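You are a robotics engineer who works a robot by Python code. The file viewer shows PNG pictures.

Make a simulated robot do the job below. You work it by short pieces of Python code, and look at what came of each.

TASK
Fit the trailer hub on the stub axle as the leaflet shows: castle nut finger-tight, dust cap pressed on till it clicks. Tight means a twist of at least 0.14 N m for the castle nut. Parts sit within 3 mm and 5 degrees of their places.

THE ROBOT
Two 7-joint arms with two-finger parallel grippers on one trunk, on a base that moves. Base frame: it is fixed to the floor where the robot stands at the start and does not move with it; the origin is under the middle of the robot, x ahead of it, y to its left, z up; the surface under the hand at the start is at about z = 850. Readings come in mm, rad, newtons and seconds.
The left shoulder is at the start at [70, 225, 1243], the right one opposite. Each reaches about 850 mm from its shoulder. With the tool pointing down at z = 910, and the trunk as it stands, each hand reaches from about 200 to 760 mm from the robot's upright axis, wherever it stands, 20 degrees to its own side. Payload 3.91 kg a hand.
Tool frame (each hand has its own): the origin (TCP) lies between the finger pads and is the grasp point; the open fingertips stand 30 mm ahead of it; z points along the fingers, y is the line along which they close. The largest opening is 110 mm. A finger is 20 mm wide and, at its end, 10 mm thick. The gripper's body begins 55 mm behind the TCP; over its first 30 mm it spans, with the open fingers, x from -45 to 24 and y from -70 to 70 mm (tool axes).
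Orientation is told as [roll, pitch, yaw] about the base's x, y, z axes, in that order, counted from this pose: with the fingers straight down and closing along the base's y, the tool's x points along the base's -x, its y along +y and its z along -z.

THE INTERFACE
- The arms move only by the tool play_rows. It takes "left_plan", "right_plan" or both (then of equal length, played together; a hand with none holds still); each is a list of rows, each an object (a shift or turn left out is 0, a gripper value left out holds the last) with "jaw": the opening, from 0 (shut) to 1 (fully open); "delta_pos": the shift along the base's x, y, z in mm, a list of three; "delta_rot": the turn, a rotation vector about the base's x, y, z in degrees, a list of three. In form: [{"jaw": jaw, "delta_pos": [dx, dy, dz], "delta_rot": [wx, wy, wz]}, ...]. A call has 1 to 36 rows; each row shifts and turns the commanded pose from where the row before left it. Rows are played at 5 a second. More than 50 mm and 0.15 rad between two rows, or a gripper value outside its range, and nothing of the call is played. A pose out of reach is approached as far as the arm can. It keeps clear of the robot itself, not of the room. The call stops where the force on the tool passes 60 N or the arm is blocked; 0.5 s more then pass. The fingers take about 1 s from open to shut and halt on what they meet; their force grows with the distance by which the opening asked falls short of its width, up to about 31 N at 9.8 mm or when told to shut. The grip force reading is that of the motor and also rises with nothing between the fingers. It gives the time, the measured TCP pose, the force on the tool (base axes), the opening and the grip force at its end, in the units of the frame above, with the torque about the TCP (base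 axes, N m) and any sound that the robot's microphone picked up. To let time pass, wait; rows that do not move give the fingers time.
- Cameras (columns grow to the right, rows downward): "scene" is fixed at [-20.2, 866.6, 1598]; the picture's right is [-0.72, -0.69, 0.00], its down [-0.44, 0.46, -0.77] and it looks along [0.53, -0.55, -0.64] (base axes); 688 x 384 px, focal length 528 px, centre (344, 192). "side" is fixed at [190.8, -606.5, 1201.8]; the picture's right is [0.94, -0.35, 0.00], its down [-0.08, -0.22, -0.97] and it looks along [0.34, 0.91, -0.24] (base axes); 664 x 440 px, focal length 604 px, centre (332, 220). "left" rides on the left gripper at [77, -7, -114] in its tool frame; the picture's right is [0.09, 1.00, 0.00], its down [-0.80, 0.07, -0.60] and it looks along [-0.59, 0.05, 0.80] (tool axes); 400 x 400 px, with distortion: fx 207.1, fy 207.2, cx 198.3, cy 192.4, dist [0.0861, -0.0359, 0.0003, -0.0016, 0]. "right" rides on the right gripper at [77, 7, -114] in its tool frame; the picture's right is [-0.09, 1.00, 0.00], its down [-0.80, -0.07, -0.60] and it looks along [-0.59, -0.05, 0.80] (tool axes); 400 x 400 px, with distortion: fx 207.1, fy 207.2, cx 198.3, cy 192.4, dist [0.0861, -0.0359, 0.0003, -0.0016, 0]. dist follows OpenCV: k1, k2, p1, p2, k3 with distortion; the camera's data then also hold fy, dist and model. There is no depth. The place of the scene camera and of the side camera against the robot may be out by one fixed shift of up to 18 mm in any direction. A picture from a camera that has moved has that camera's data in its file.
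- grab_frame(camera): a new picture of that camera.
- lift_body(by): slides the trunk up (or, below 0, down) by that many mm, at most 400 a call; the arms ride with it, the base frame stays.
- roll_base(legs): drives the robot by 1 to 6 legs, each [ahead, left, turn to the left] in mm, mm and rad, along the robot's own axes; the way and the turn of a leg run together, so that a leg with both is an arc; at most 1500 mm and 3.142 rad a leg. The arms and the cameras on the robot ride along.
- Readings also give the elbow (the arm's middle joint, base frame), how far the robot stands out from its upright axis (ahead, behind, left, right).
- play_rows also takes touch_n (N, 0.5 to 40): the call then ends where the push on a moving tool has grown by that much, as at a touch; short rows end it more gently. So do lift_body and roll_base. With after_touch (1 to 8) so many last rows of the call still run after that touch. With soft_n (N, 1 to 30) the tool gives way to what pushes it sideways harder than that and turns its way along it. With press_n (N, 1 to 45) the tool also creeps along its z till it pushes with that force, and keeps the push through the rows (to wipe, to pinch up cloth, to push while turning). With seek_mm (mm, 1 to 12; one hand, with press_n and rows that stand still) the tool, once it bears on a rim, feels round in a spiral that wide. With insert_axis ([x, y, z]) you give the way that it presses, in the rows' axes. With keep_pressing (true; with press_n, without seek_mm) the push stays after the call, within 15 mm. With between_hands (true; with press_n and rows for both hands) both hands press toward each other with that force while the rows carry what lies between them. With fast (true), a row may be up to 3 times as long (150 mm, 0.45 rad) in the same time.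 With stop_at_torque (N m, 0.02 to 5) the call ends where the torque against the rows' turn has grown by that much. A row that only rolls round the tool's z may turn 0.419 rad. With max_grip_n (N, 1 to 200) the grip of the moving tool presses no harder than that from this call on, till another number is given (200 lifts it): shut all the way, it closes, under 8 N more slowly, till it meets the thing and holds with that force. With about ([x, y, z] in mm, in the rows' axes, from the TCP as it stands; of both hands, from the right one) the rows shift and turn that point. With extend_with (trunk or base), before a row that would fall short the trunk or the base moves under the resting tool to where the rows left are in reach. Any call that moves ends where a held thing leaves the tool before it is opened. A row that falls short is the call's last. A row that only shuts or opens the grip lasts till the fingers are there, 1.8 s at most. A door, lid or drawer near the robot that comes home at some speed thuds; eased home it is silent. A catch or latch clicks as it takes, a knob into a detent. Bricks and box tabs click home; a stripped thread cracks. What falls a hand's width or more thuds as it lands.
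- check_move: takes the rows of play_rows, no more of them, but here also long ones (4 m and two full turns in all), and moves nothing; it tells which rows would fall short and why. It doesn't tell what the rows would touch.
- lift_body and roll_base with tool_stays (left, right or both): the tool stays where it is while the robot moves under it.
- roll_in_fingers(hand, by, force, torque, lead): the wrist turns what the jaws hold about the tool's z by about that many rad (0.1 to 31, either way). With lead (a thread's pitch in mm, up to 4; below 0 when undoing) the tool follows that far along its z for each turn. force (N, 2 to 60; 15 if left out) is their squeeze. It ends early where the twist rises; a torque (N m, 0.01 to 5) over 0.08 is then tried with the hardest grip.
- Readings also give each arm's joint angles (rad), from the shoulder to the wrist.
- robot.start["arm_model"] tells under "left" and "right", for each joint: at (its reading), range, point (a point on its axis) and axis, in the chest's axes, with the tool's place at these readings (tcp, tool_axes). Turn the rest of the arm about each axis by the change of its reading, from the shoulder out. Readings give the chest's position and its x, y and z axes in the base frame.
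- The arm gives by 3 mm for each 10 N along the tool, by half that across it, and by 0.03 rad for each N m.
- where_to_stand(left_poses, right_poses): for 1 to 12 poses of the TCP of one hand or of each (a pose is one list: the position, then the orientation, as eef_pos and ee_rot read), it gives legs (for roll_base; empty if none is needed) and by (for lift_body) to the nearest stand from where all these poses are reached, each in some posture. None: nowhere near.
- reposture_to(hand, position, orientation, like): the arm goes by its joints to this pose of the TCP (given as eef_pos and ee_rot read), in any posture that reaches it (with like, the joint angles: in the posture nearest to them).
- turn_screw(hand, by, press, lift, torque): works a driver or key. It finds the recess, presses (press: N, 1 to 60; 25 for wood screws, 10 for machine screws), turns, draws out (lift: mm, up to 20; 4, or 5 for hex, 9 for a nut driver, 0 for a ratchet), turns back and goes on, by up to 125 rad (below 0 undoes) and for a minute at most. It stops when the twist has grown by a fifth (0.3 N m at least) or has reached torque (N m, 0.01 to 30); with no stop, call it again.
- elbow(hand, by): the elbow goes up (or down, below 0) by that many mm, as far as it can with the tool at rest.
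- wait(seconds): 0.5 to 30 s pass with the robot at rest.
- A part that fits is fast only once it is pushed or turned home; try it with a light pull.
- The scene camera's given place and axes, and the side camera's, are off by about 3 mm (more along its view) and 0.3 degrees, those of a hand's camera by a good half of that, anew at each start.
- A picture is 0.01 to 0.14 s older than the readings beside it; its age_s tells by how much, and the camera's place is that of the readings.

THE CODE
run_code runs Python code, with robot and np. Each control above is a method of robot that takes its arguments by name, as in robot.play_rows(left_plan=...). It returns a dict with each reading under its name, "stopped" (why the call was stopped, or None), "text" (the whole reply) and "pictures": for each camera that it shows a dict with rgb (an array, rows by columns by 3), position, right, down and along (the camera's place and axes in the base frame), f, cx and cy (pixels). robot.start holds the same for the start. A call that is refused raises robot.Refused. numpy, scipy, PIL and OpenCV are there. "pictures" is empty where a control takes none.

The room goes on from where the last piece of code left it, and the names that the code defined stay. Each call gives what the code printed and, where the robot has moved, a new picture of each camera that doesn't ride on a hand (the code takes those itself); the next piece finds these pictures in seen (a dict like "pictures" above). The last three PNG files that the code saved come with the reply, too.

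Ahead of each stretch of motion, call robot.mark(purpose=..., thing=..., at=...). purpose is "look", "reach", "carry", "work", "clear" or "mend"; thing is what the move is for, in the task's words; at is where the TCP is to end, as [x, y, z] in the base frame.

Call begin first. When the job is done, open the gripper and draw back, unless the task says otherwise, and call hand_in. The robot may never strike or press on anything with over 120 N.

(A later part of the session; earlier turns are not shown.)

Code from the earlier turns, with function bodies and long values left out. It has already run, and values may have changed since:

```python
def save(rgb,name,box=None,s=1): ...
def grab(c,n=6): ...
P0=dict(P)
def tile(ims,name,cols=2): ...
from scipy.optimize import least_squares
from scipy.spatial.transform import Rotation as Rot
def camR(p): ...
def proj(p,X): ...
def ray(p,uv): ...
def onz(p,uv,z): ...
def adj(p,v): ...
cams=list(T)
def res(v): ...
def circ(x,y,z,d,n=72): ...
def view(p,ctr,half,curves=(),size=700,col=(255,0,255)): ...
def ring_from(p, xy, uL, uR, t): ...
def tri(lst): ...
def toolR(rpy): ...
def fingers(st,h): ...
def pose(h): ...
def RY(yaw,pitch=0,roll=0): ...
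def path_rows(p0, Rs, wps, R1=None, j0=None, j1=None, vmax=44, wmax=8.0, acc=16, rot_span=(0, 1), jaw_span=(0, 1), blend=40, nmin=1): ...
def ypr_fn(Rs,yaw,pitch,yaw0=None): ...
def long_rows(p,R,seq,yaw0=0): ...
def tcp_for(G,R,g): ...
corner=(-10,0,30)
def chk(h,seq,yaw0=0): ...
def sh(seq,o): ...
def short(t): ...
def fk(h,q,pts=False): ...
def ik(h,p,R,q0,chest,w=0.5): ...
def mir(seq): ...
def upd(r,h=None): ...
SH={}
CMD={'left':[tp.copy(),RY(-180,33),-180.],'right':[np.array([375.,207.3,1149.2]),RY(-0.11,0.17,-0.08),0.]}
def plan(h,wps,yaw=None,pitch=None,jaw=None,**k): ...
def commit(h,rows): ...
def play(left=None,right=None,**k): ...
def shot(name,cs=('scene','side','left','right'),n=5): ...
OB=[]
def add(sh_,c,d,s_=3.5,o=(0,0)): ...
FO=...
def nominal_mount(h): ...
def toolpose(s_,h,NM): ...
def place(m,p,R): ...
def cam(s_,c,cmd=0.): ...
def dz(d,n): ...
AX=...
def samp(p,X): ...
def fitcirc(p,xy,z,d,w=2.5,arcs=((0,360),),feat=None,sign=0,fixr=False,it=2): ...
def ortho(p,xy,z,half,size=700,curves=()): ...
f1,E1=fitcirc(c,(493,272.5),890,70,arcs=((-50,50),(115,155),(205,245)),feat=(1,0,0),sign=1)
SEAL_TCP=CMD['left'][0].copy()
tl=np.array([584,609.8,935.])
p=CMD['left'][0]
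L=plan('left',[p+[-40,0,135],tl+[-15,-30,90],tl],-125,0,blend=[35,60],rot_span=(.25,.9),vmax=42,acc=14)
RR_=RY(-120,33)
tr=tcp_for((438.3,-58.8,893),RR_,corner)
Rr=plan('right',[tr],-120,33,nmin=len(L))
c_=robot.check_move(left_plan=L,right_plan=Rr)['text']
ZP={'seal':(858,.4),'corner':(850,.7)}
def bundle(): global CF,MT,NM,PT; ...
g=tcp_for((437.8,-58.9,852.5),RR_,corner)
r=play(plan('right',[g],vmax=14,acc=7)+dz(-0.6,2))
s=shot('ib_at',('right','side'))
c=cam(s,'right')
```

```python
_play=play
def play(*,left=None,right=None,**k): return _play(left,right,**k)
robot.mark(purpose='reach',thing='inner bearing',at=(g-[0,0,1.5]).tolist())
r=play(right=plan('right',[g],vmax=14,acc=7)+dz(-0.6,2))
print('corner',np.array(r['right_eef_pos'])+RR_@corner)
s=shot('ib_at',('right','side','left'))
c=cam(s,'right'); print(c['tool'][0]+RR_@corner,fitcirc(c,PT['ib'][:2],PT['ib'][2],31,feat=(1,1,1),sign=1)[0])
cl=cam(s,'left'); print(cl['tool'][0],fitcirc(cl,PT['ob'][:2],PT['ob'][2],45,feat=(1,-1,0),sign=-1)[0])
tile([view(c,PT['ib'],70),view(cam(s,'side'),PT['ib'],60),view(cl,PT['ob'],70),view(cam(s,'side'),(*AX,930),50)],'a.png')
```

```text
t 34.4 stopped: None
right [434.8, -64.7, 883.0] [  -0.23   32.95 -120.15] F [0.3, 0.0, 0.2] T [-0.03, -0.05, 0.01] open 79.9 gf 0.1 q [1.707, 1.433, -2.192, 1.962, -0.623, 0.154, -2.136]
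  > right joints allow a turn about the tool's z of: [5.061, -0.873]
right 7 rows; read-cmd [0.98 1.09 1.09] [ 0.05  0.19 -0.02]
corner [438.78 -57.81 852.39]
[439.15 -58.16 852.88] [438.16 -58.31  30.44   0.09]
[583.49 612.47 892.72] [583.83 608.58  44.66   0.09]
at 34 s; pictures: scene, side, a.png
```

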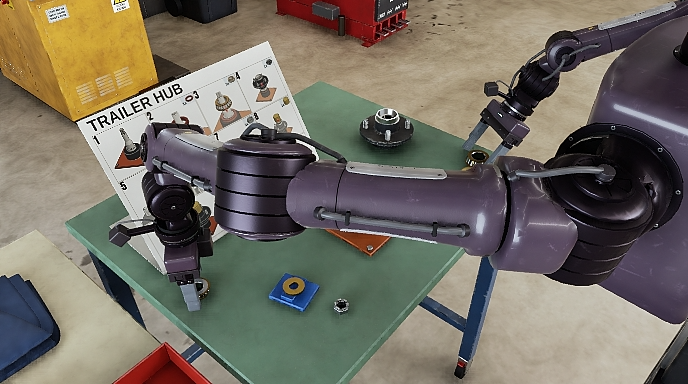

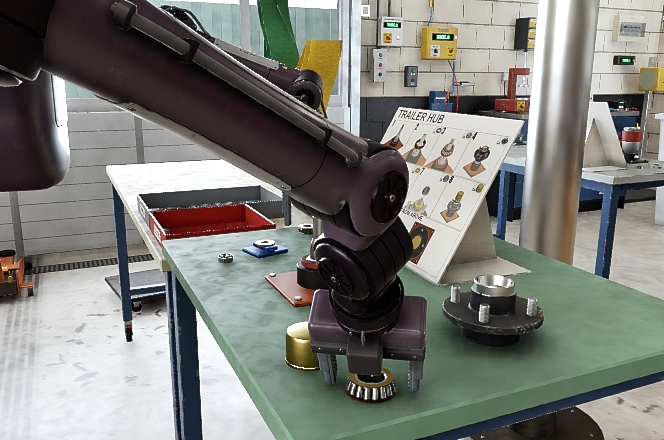

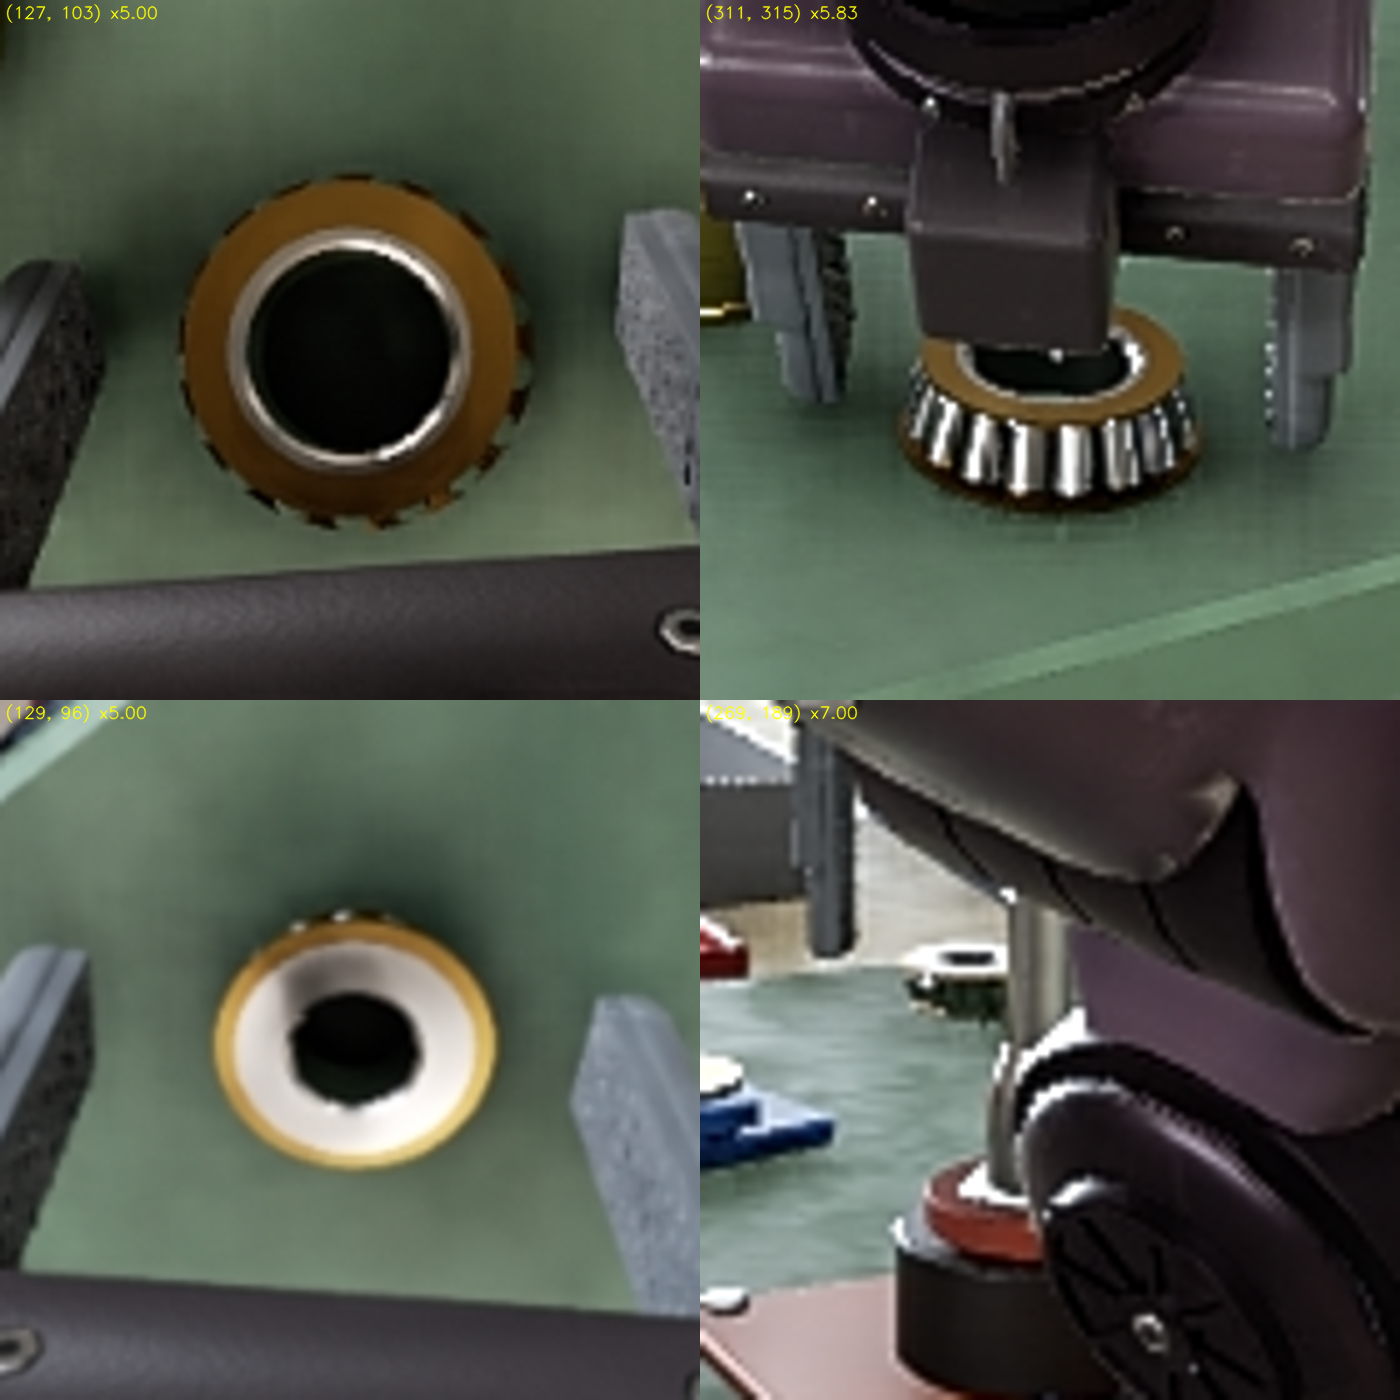

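```python
add('ib_at','right',dict(ib=(349,350)),5,(127,103))
r=play(right=[{'delta_pos':[-1.0,-1.0,-1.6]},{'jaw':0,'delta_pos':[0,0,0]}],max_grip_n=200)
print('corner',np.array(r['right_eef_pos'])+RR_@corner)
s=shot('ib_grip',('right','side'))
c=cam(s,'right'); print(c['tool'][0]+RR_@corner,fitcirc(c,PT['ib'][:2],PT['ib'][2],31,feat=(1,1,1),sign=1)[0])
tile([view(c,PT['ib'],70),view(cam(s,'side'),PT['ib'],60)],'a.png')
```

```text
t 35.8 stopped: None
right [433.7, -64.8, 881.1] [  -0.11   33.17 -120.03] F [1.0, 0.9, 3.6] T [-0.02, -0.03, 0.06] open 54.7 gf 30.9 q [1.7, 1.435, -2.194, 1.96, -0.614, 0.154, -2.145]
  > right joints allow a turn about the tool's z of: [5.061, -0.873]
right 2 rows; read-cmd [0.88 1.99 0.79] [ 0.2  -0.    0.03]
corner [437.68 -57.91 850.49]
[438.05 -58.11 850.67] [438.11 -58.01  30.36   0.09]
at 36 s; pictures: scene, side, a.png
```

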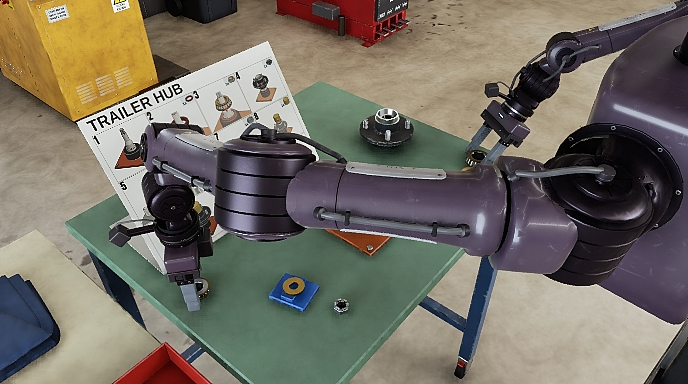

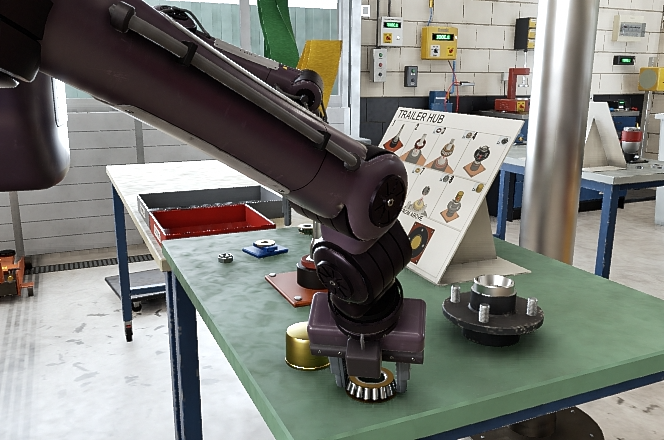

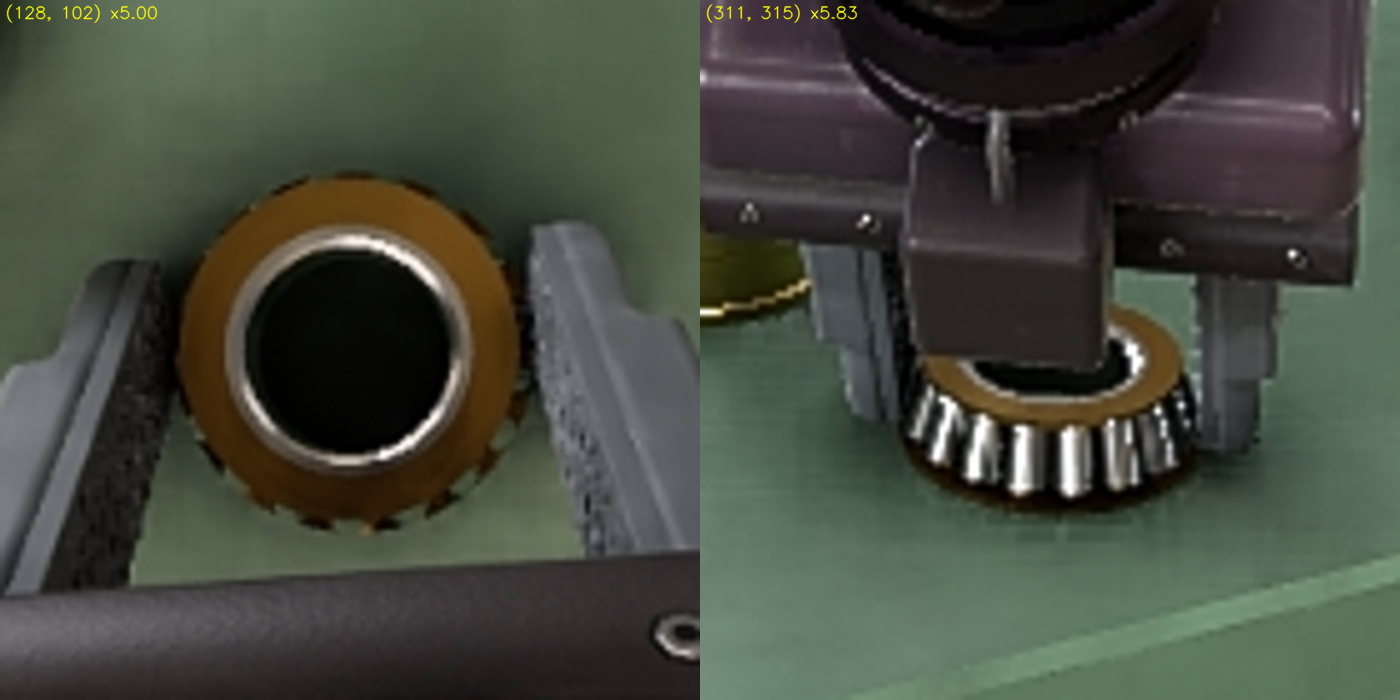

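```python
CMD['right'][0]=CMD['right'][0]+[0.8,1.0,0.6]
AX=np.array([493.1,272.5])
g=tcp_for((*AX,1006),RR_,corner)
robot.mark(purpose='carry',thing='inner bearing',at=g.tolist())
r=play(right=dz(4,1)+dz(8,1))
if r['right_opening']>54.0:
    p=CMD['right'][0]
    Rr=plan('right',[p+[0,10,110],g+[-10,-70,20],g],blend=[70,50],vmax=36,acc=10)
    c_=robot.check_move(right_plan=Rr)['text'];print(c_)
    if 'short' not in c_: r=play(right=Rr+dz(0,1))
s=shot('ib_over',('right','side','scene'),3)
c=cam(s,'right'); print(c['tool'][0]+RR_@corner)
tile([view(c,(198,172),70),view(c,(198,172),30),view(cam(s,'side'),(*AX,980),40),view(cam(s,'scene'),(*AX,980),40)],'a.png')
```

```text
t 36.6 stopped: None
right [431.3, -66.8, 892.3] [  -0.23   33.   -120.03] F [-0.1, -0.9, -1.4] T [-0.03, -0.02, 0.02] open 54.7 gf 30.7 q [1.721, 1.463, -2.173, 1.981, -0.66, 0.157, -2.142]
  > right joints allow a turn about the tool's z of: [5.061, -0.873]
right 2 rows; read-cmd [-2.32 -1.01 -0.61] [0.1  0.17 0.09]
every row is in reach
t 40.5 stopped: None
right [489.6, 266.1, 1035.0] [  -0.11   33.   -119.98] F [-0.5, 0.1, -1.2] T [-0.01, 0.0, 0.0] open 54.7 gf 30.7 q [1.803, 0.508, -1.785, 1.901, -0.866, -0.045, -1.206]
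  > right joints allow a turn about the tool's z of: [4.363, -2.094]
right 16 rows; read-cmd [ 0.48  0.49 -1.61] [0.05 0.08 0.09]
[ 493.75  272.49 1004.58]
at 41 s; pictures: scene, side, a.png
```

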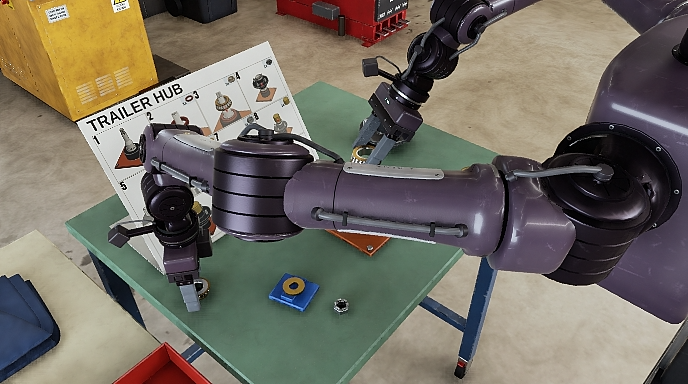

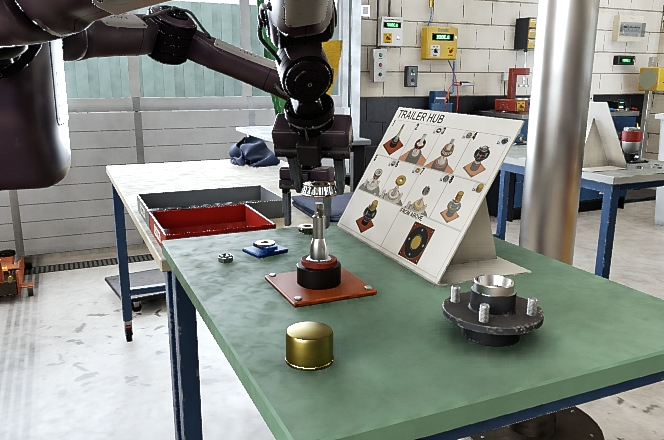

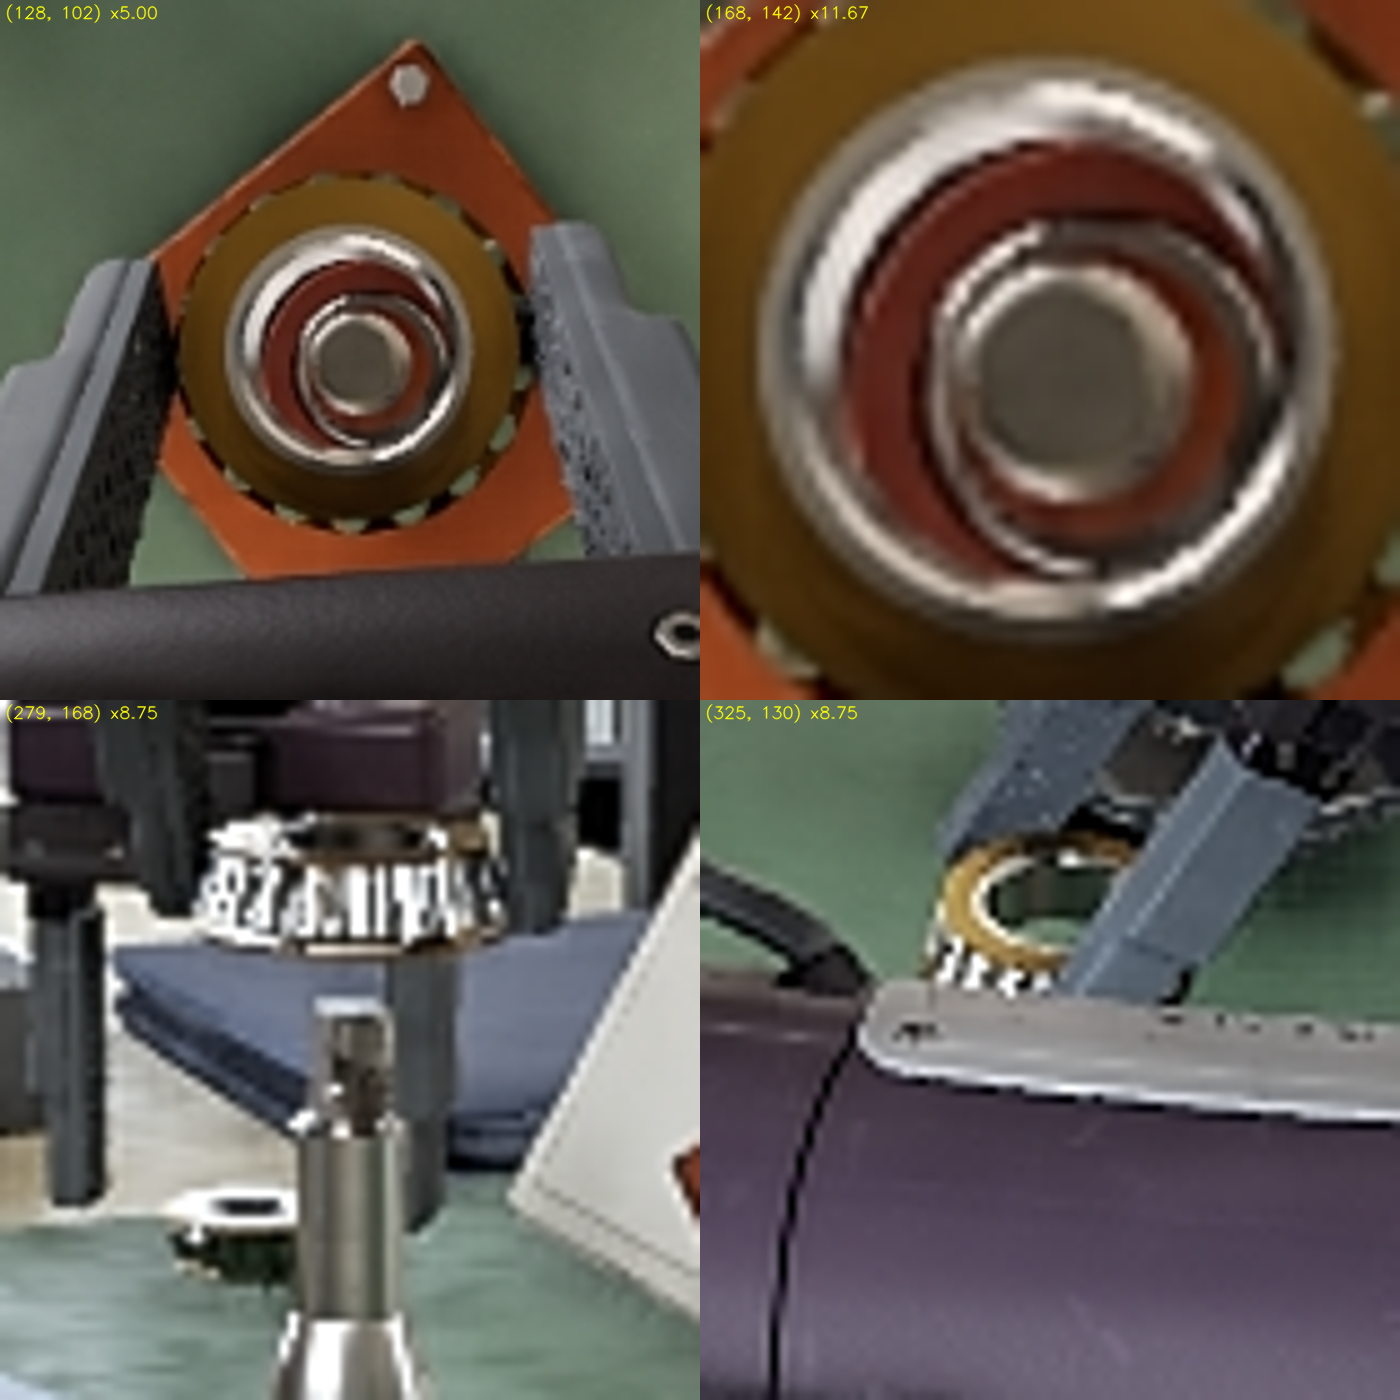

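```python
p,R=c['tool']; zc=(p+R@corner)[2]
a=onz(c,[np.array((347,350))/11.667+(168,142)],zc+15.6)[0]; b=onz(c,[np.array((367,372))/11.667+(168,142)],989.5)[0]; b2=onz(c,[np.array((410,397))/11.667+(168,142)],896)[0]
print(a,b,b2)
add('ib_over','right',dict(top=(367,372)),11.667,(168,142)); add('ib_over','right',dict(B3=(409,84)),5,(128,102))
d=(b+b2)/2-a; d[2]=0
p0=CMD['right'][0].copy(); g=p0+d+[0,0,926-zc]
robot.mark(purpose='carry',thing='inner bearing',at=(g-[0,0,26]).tolist())
if np.linalg.norm(d)<3:
    r=play(right=plan('right',[p0+d+[0,0,-15],g],vmax=18,acc=8,blend=10))
    if abs(r['right_force'][2])<4:
        r=play(right=dz(-3,6)+dz(-1.5,10),touch_n=8,soft_n=2)
s=shot('ib_seat',('right','side'),3)
c=cam(s,'right'); print(c['tool'][0]+RR_@corner)
tile([view(c,(198,172),70),view(cam(s,'side'),(*AX,915),40)],'a.png')
```

```text
[ 494.05  272.77 1020.19] [493.56 272.36 989.5 ] [493.72 271.6  896.  ]
t 42.2 stopped: None
right [488.9, 262.3, 958.8] [  -0.11   33.   -120.03] F [-0.3, 0.2, -1.1] T [0.03, 0.04, -0.01] open 54.7 gf 30.7 q [1.658, 0.494, -1.876, 1.854, -0.738, -0.164, -1.318]
  > right joints allow a turn about the tool's z of: [4.712, -2.094]
right 7 rows; read-cmd [ 0.18 -2.53  0.78] [0.05 0.08 0.03]
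t 46.0 stopped: stopped in row 16 (right hand): the force on the tool changed by as much as was asked; the commanded pose now lies on the row's line, as far along as the tool got
right [487.9, 264.9, 930.7] [  -0.17   33.23 -120.09] F [-0.4, 0.1, 0.5] T [0.06, 0.01, 0.02] open 54.7 gf 31.3 q [1.6, 0.478, -1.904, 1.82, -0.684, -0.197, -1.365]
  > right joints allow a turn about the tool's z of: [4.887, -2.094]
  > stopped in row 16 (right hand): the force on the tool changed by as much as was asked; the commanded pose now lies on the row's line, as far along as the tool got
right 16 rows; read-cmd [-0.82  0.07  5.68] [0.27 0.01 0.  ]
[492.38 271.5  900.12]
at 46 s; pictures: scene, side, a.png
```

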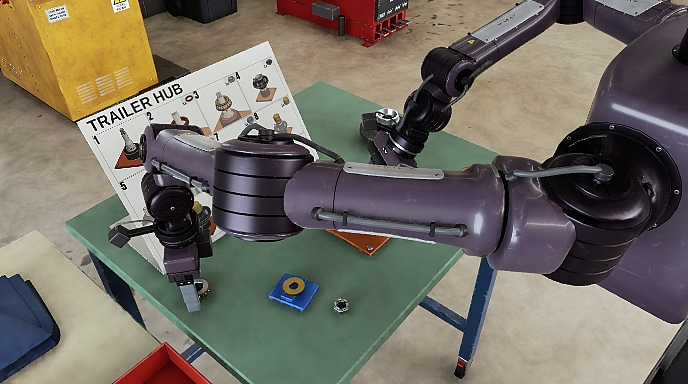

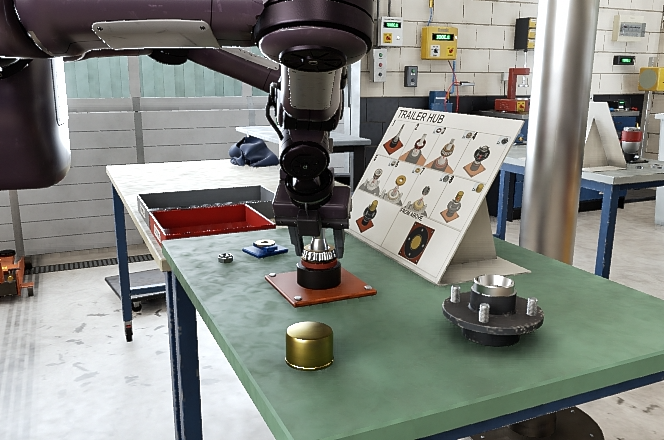

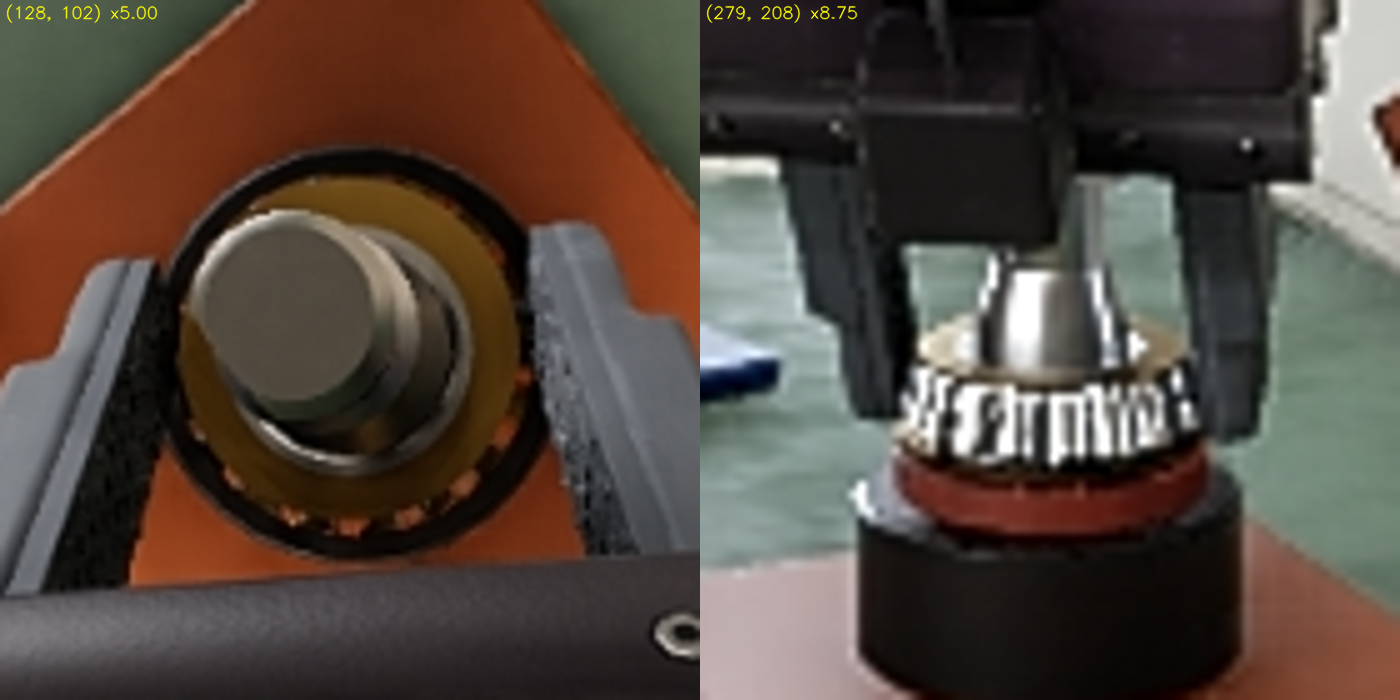

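```python
CMD['right'][0]=c['tool'][0].copy()
add('ib_seat','right',dict(top=(281,311)),5,(128,102))
c2=cam(SH['seal_pre'],'right')
st_=onz(c2,np.array([(886,186),(1027,87),(1106,226),(967,320)])/3.5,905); m=st_.mean(0); print(st_,m,np.degrees(np.arctan2(*(st_-m).T[1::-1])),np.linalg.norm(st_-m,axis=1))
print('plate',np.degrees(np.arctan2(*(PT['B3']+PT['B4']-PT['B1']-PT['B2'])[1::-1])))
hx,hy=PT['hub'][:2]
cv=[circ(hx,hy,925,53),circ(hx,hy,912,58),circ(hx,hy,887,58),circ(hx,hy,887,130),circ(hx,hy,848.5,75)]
tile([ortho(c2,(hx,hy),925,80,curves=cv[:1]),view(cam(SH['start'],'side'),(hx,hy,890),60,cv),ortho(c,AX,989.3,12),ortho(cam(SH['seal_seat2'],'left'),AX,989.3,12)],'a.png')
```

```text
[[614.35  58.65 905.  ]
 [686.25  56.04 905.  ]
 [683.22 -14.52 905.  ]
 [612.84 -12.4  905.  ]] [649.16  21.94 905.  ] [ 133.48   42.59  -46.96 -136.61] [50.59 50.38 49.89 49.99]
plate 3.6216009538866416
at 46 s; pictures: a.png
```

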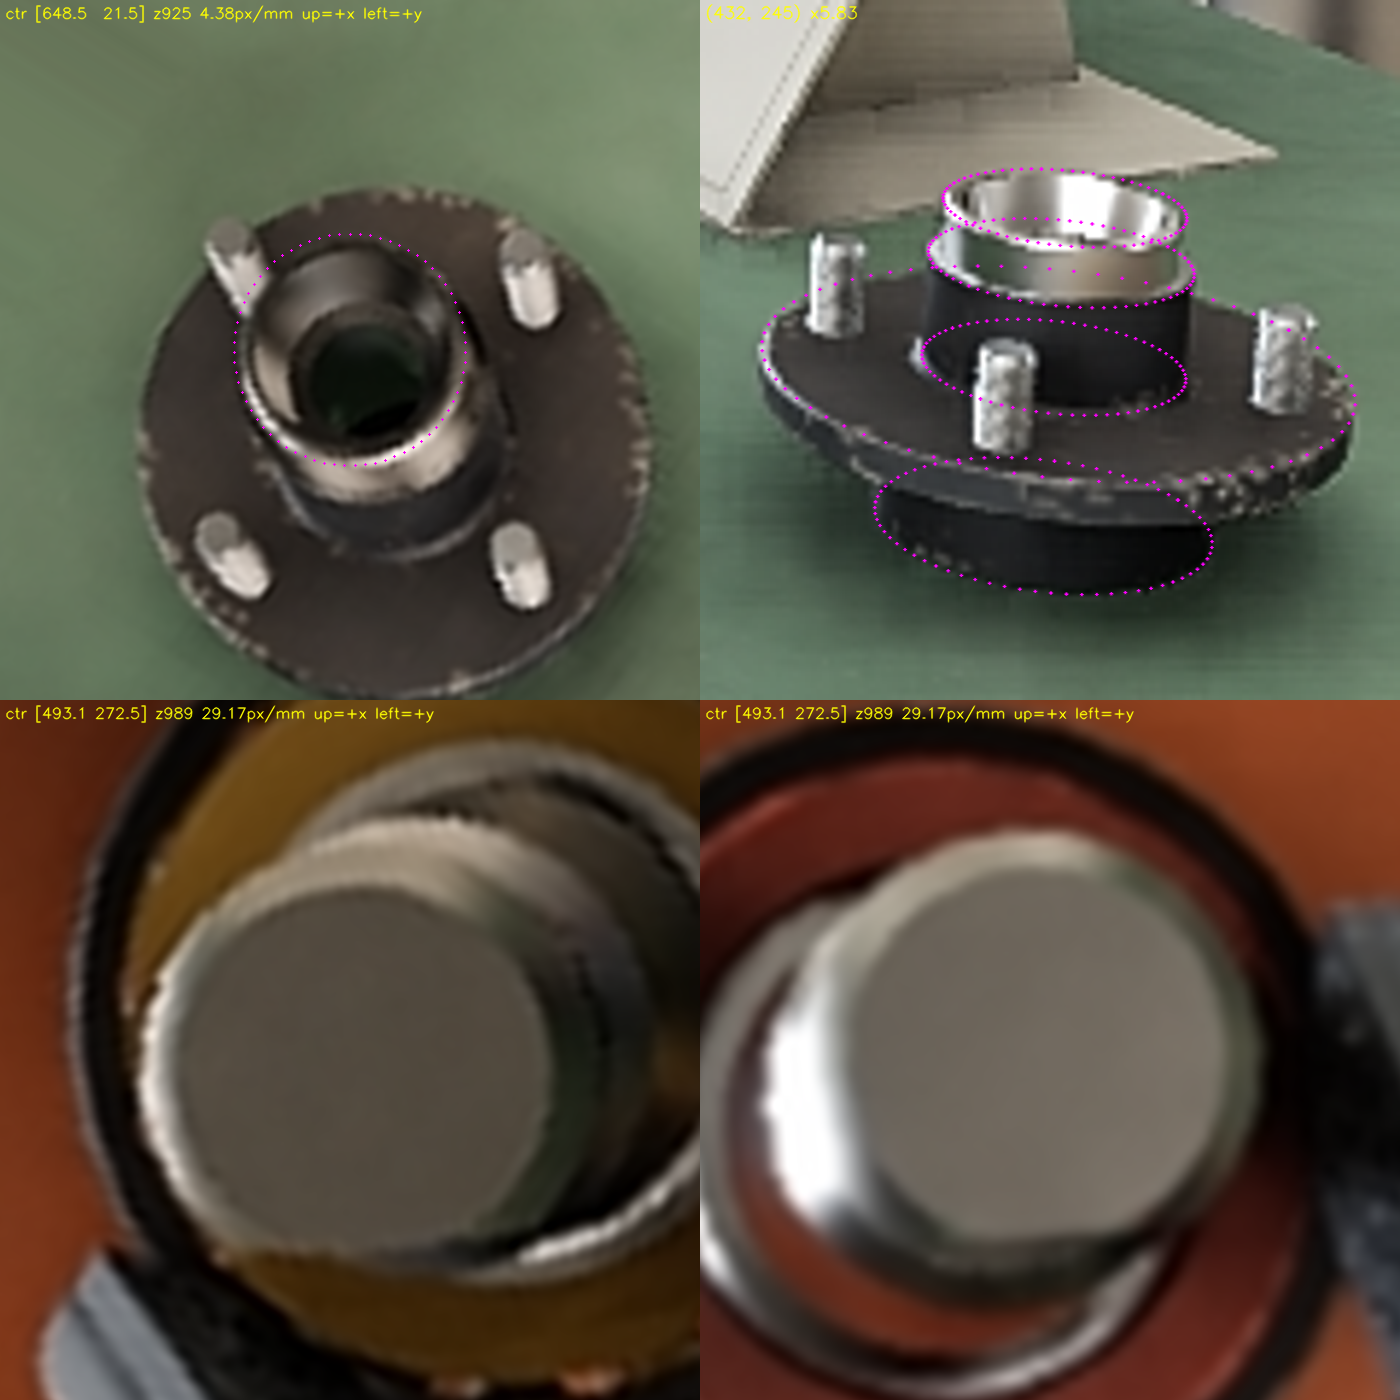

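```python
p=CMD['right'][0]
robot.mark(purpose='clear',thing='inner bearing',at=(p+[-18,-32,125]).tolist())
r=play(right=[{'jaw':80/110,'delta_pos':[0,0,0.5]}])
p=CMD['right'][0]; tr=np.array([648.7,21.7,972.])
Rr=plan('right',[p+[-18,-32,135],tr+[-10,20,75],tr],-91.9,0,blend=[35,50],rot_span=(.25,.88),vmax=42,acc=14)
c_=robot.check_move(right_plan=Rr)['text'];print(c_)
if 'short' not in c_ and r['right_opening']>70:
    robot.mark(purpose='reach',thing='hub',at=[648.7,21.7,924])
    r=play(right=Rr+dz(0,1))
    s=shot('hub_pre',('right','side','scene'),3)
    c=cam(s,'right'); print(c['tool'][0])
    f1,E1=fitcirc(c,(hx,hy),924.5,52,w=1.5); print(f1)
    tile([view(c,(198,150),110),ortho(c,(hx,hy),924.5,40,curves=[E1]),view(cam(s,'side'),(*AX,930),50),view(cam(s,'side'),(hx,hy,930),60)],'a.png')
```

```text
t 46.9 stopped: None
right [487.8, 264.5, 930.9] [  -0.17   33.23 -120.09] F [-0.9, -0.8, 0.8] T [0.01, 0.0, -0.04] open 80.4 gf 0.0 q [1.602, 0.478, -1.904, 1.82, -0.686, -0.197, -1.365]
  > right joints allow a turn about the tool's z of: [4.887, -2.094]
right 1 rows; read-cmd [-0.6  -0.11 -0.33] [0.27 0.01 0.  ]
every row is in reach
t 50.7 stopped: None
right [650.5, 22.8, 971.3] [ -0.29   0.23 -92.02] F [0.8, -0.1, -0.5] T [0.02, -0.02, -0.02] open 80.4 gf 0.1 q [1.822, 0.199, -2.32, 0.855, -1.169, 0.639, -2.414]
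  > right joints allow a turn about the tool's z of: [5.585, -0.698]
right 15 rows; read-cmd [ 1.8  1.1 -0.7] [ 0.24  0.28 -0.12]
[650.18  23.64 971.37]
[648.73  21.44  51.71   0.18]
at 51 s; pictures: scene, side, a.png
```

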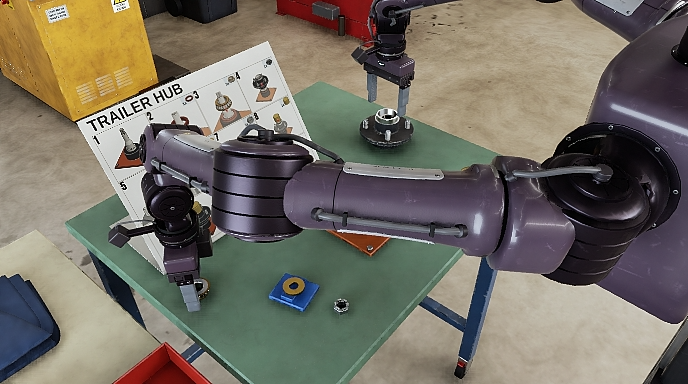

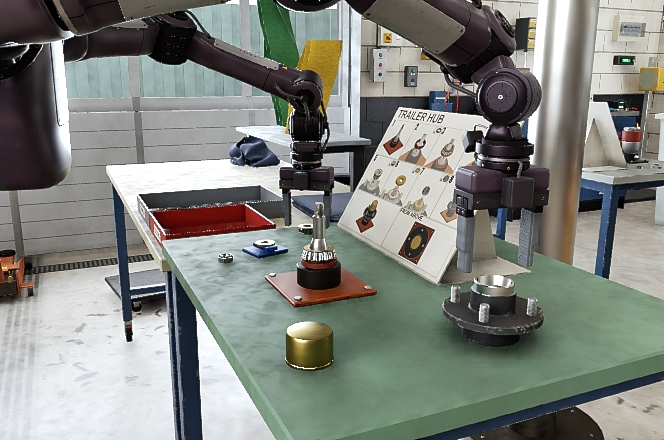

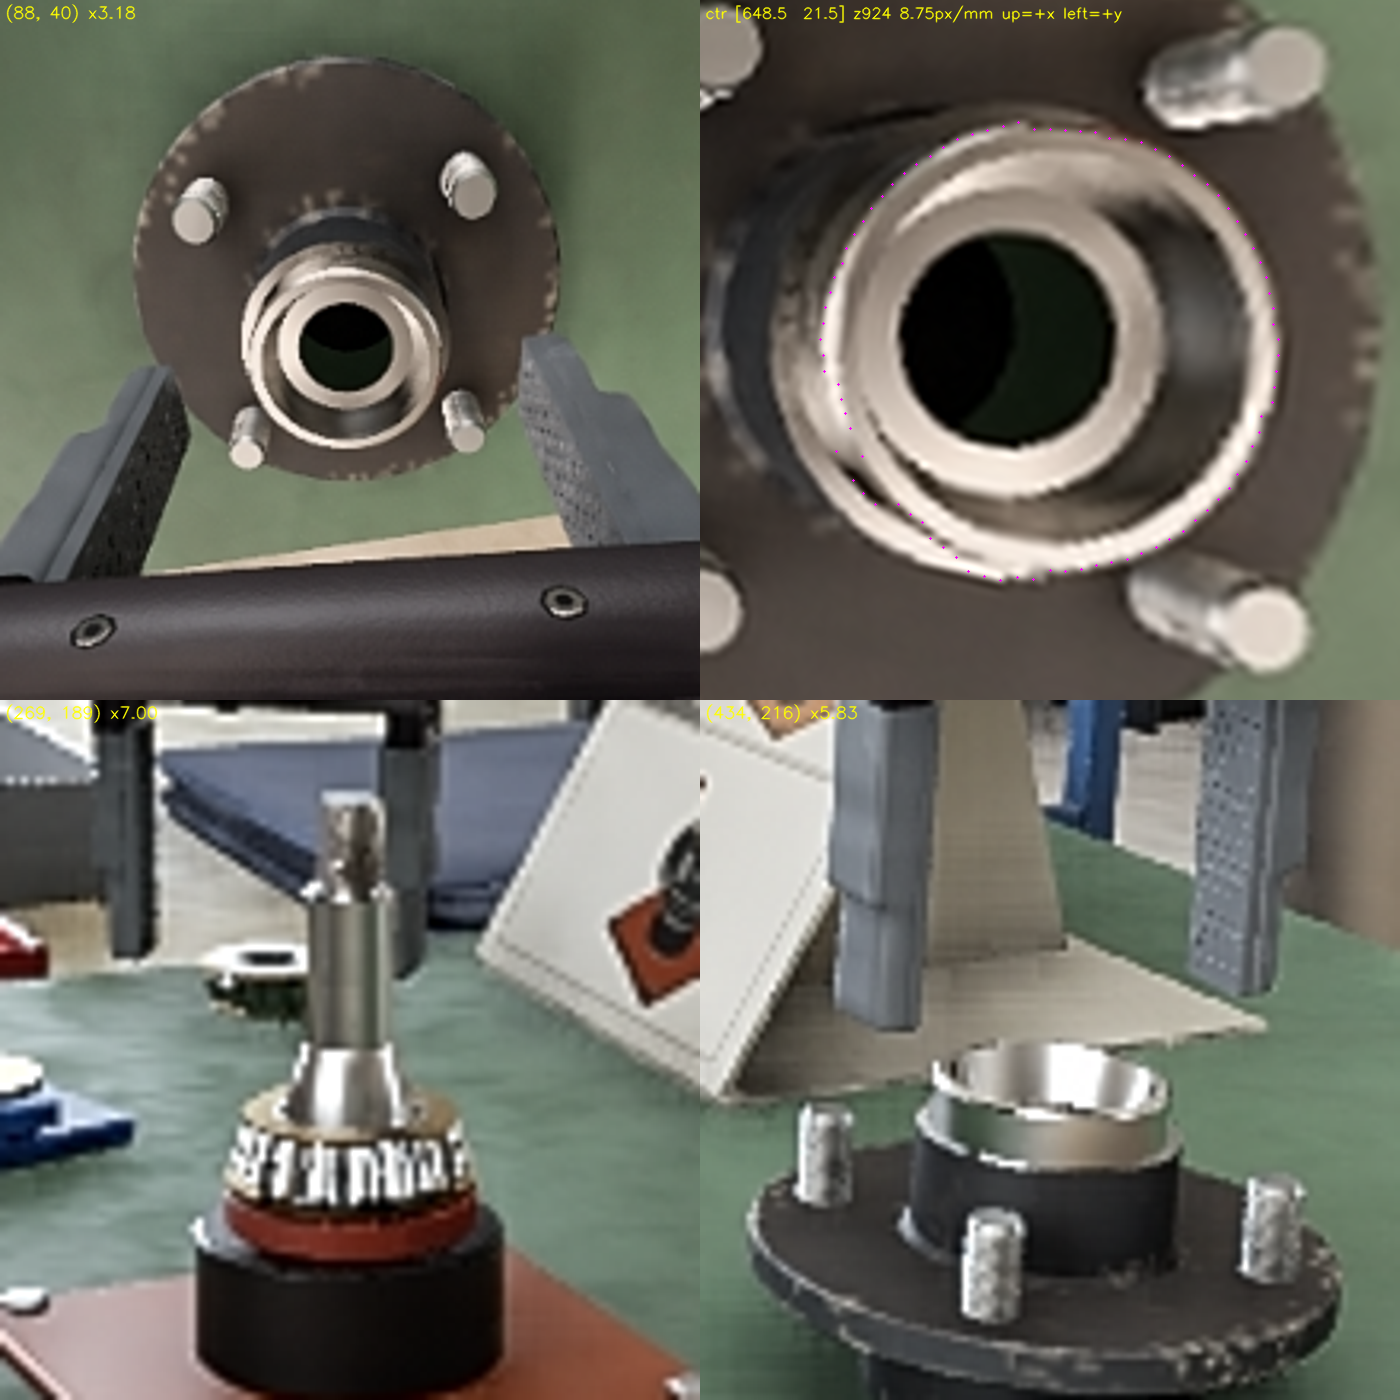

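```python
CMD['right'][0]=np.array([649.9,23.0,971.5])
robot.mark(purpose='reach',thing='hub',at=[648.7,21.4,923])
r=play(right=plan('right',[(648.7,21.4,923)],vmax=16,acc=8)+[{'jaw':0}])
s=shot('hub_grip',('right','side'),3)
c=cam(s,'right'); f1,E1=fitcirc(c,(hx,hy),924.5,52,w=1.5,arcs=((-175,-5),)); print(c['tool'][0],f1)
if 53<r['right_opening']<61:
    g=np.r_[AX,1082.]; p=CMD['right'][0]
    robot.mark(purpose='carry',thing='hub',at=g.tolist())
    r=play(right=dz(4,1)+dz(8,1))
    s=shot('hub_lift',('right','side'),2)
    tile([view(c,(198,150),110),ortho(c,(hx,hy),924.5,40,curves=[E1]),view(cam(s,'right'),(198,150),110),view(cam(s,'side'),(hx,hy,900),70)],'a.png')
```

```text
t 53.4 stopped: None
right [647.2, 20.5, 920.9] [ -0.06   0.34 -91.9 ] F [-2.2, -0.2, 0.5] T [-0.14, -0.32, 0.03] open 56.0 gf 31.0 q [1.726, 0.202, -2.321, 0.836, -1.089, 0.583, -2.389]
  > right joints allow a turn about the tool's z of: [5.76, -0.698]
right 6 rows; read-cmd [-1.5 -0.9 -2.1] [ 0.35  0.05 -0.  ]
[647.65  20.45 920.16] [647.82  20.92  51.35   0.14]
t 54.4 stopped: None
right [649.7, 19.7, 934.9] [ -0.06   0.34 -91.9 ] F [0.8, 0.3, -14.4] T [0.05, -0.05, 0.02] open 56.0 gf 30.8 q [1.758, 0.209, -2.318, 0.852, -1.108, 0.593, -2.393]
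  > right joints allow a turn about the tool's z of: [5.76, -0.698]
right 2 rows; read-cmd [ 1.  -1.7 -0.1] [ 0.35  0.05 -0.  ]
at 54 s; pictures: scene, side, a.png
```

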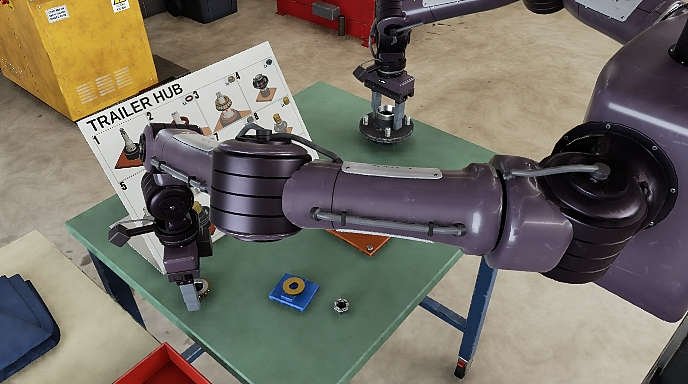

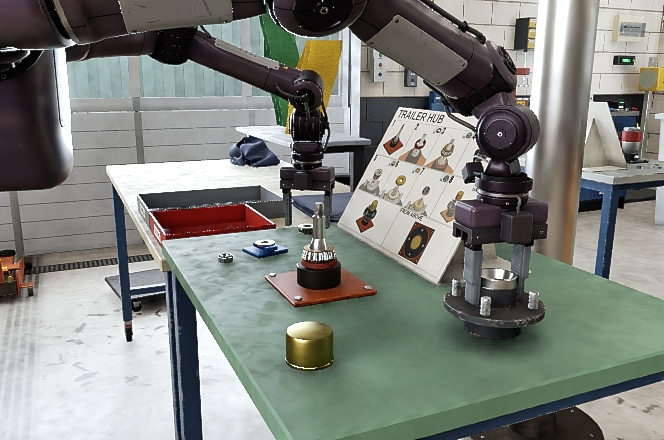

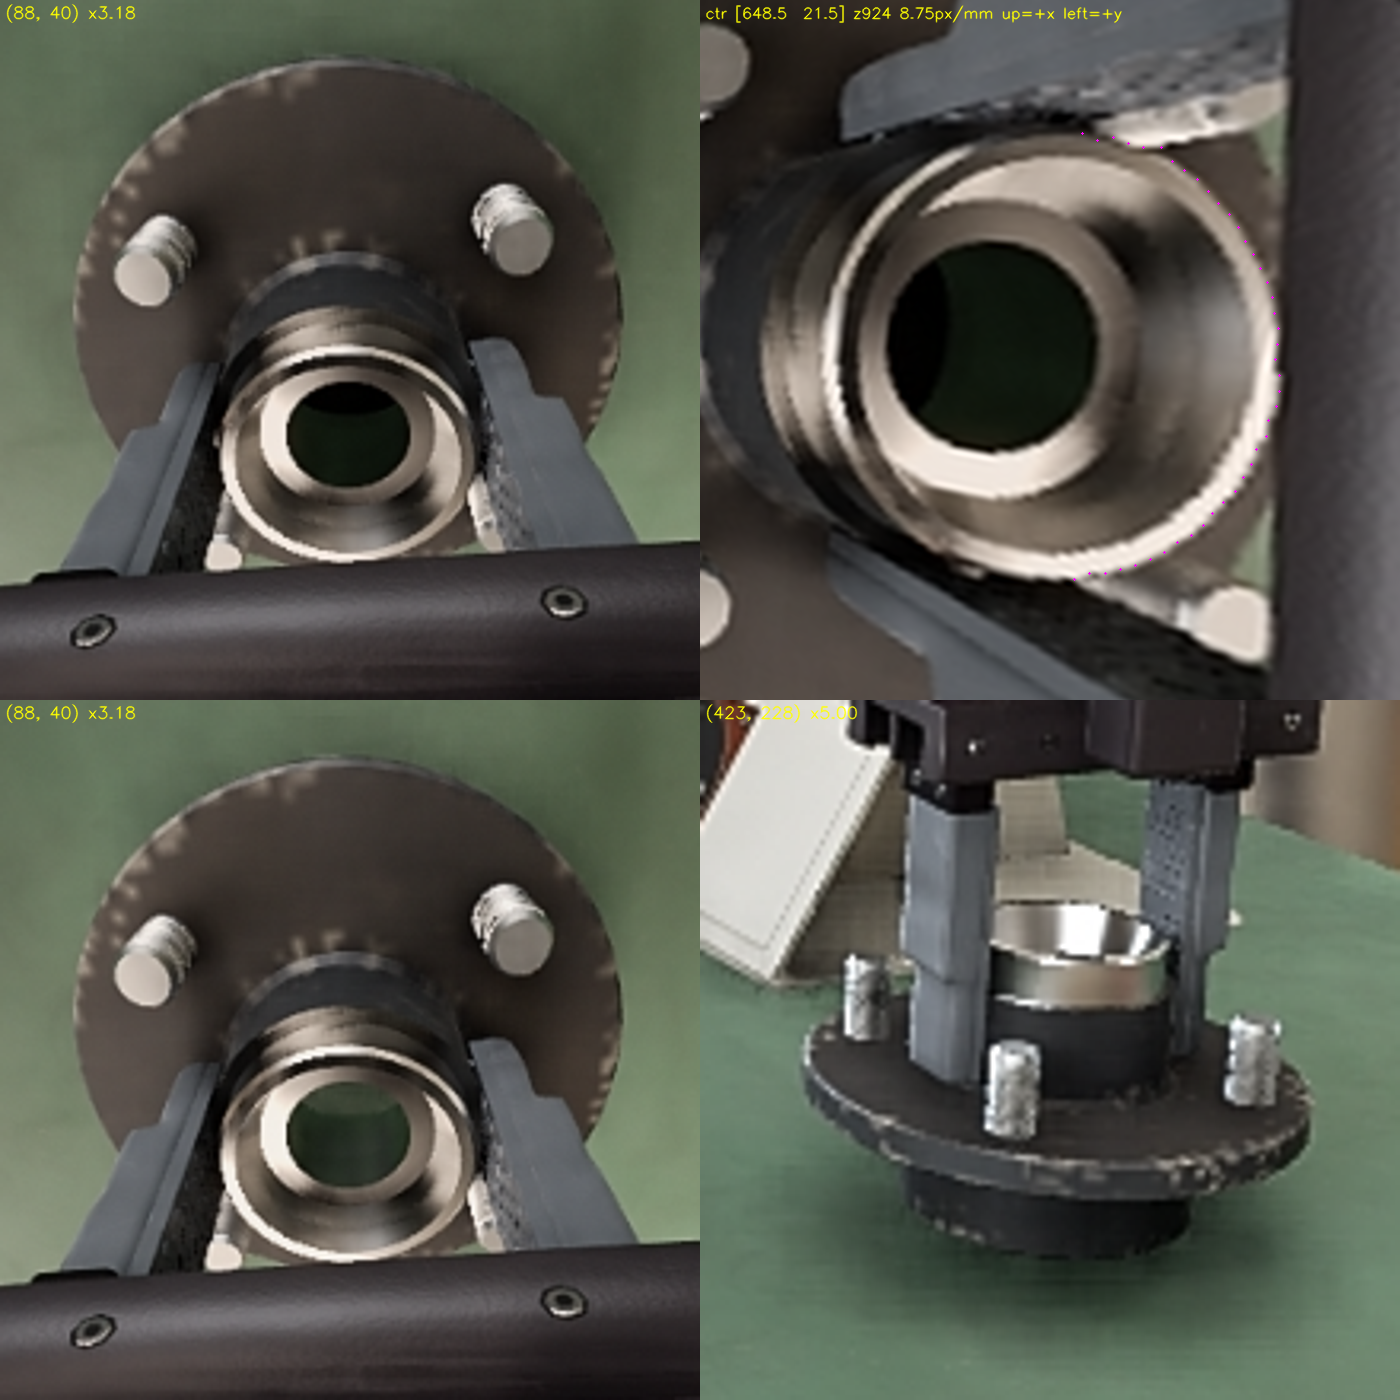

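```python
p=CMD['right'][0]; g=np.r_[AX+[0.2,-0.3],1080.]
Rr=plan('right',[p+[-15,25,135],g+[30,-50,8],g],-131.4,0,blend=[80,40],vmax=32,acc=8,rot_span=(.15,.9))
c_=robot.check_move(right_plan=Rr)['text'];print(c_)
if 'short' not in c_:
    r=play(right=Rr+dz(0,1))
    s=shot('hub_over',('right','side','scene'),3)
    c=cam(s,'right'); p,R=c['tool']; print(p)
    S=cam(s,'side')
    zf=p[2]-921.5+887
    cv=[circ(*AX,zf,130),circ(*AX,zf-38.5,75),circ(*AX,989.3,13),circ(*AX,888,70)]
    tile([view(c,(198,130),130,cv),view(S,(*AX,1000),55,cv),view(cam(s,'scene'),(*AX,1030),50,cv)],'a.png')
```

```text
every row is in reach
t 58.2 stopped: None
right [492.5, 271.9, 1079.2] [   0.11    0.29 -131.15] F [-0.2, -0.2, -17.2] T [0.01, 0.03, 0.02] open 56.0 gf 31.2 q [2.138, -0.026, -1.993, 1.401, -1.232, 0.621, -1.009]
  > right joints allow a turn about the tool's z of: [4.014, -2.443]
right 17 rows; read-cmd [-0.8 -0.3 -0.8] [ 0.14 -0.28  0.25]
[ 492.94  271.78 1078.98]
at 58 s; pictures: scene, side, a.png
```

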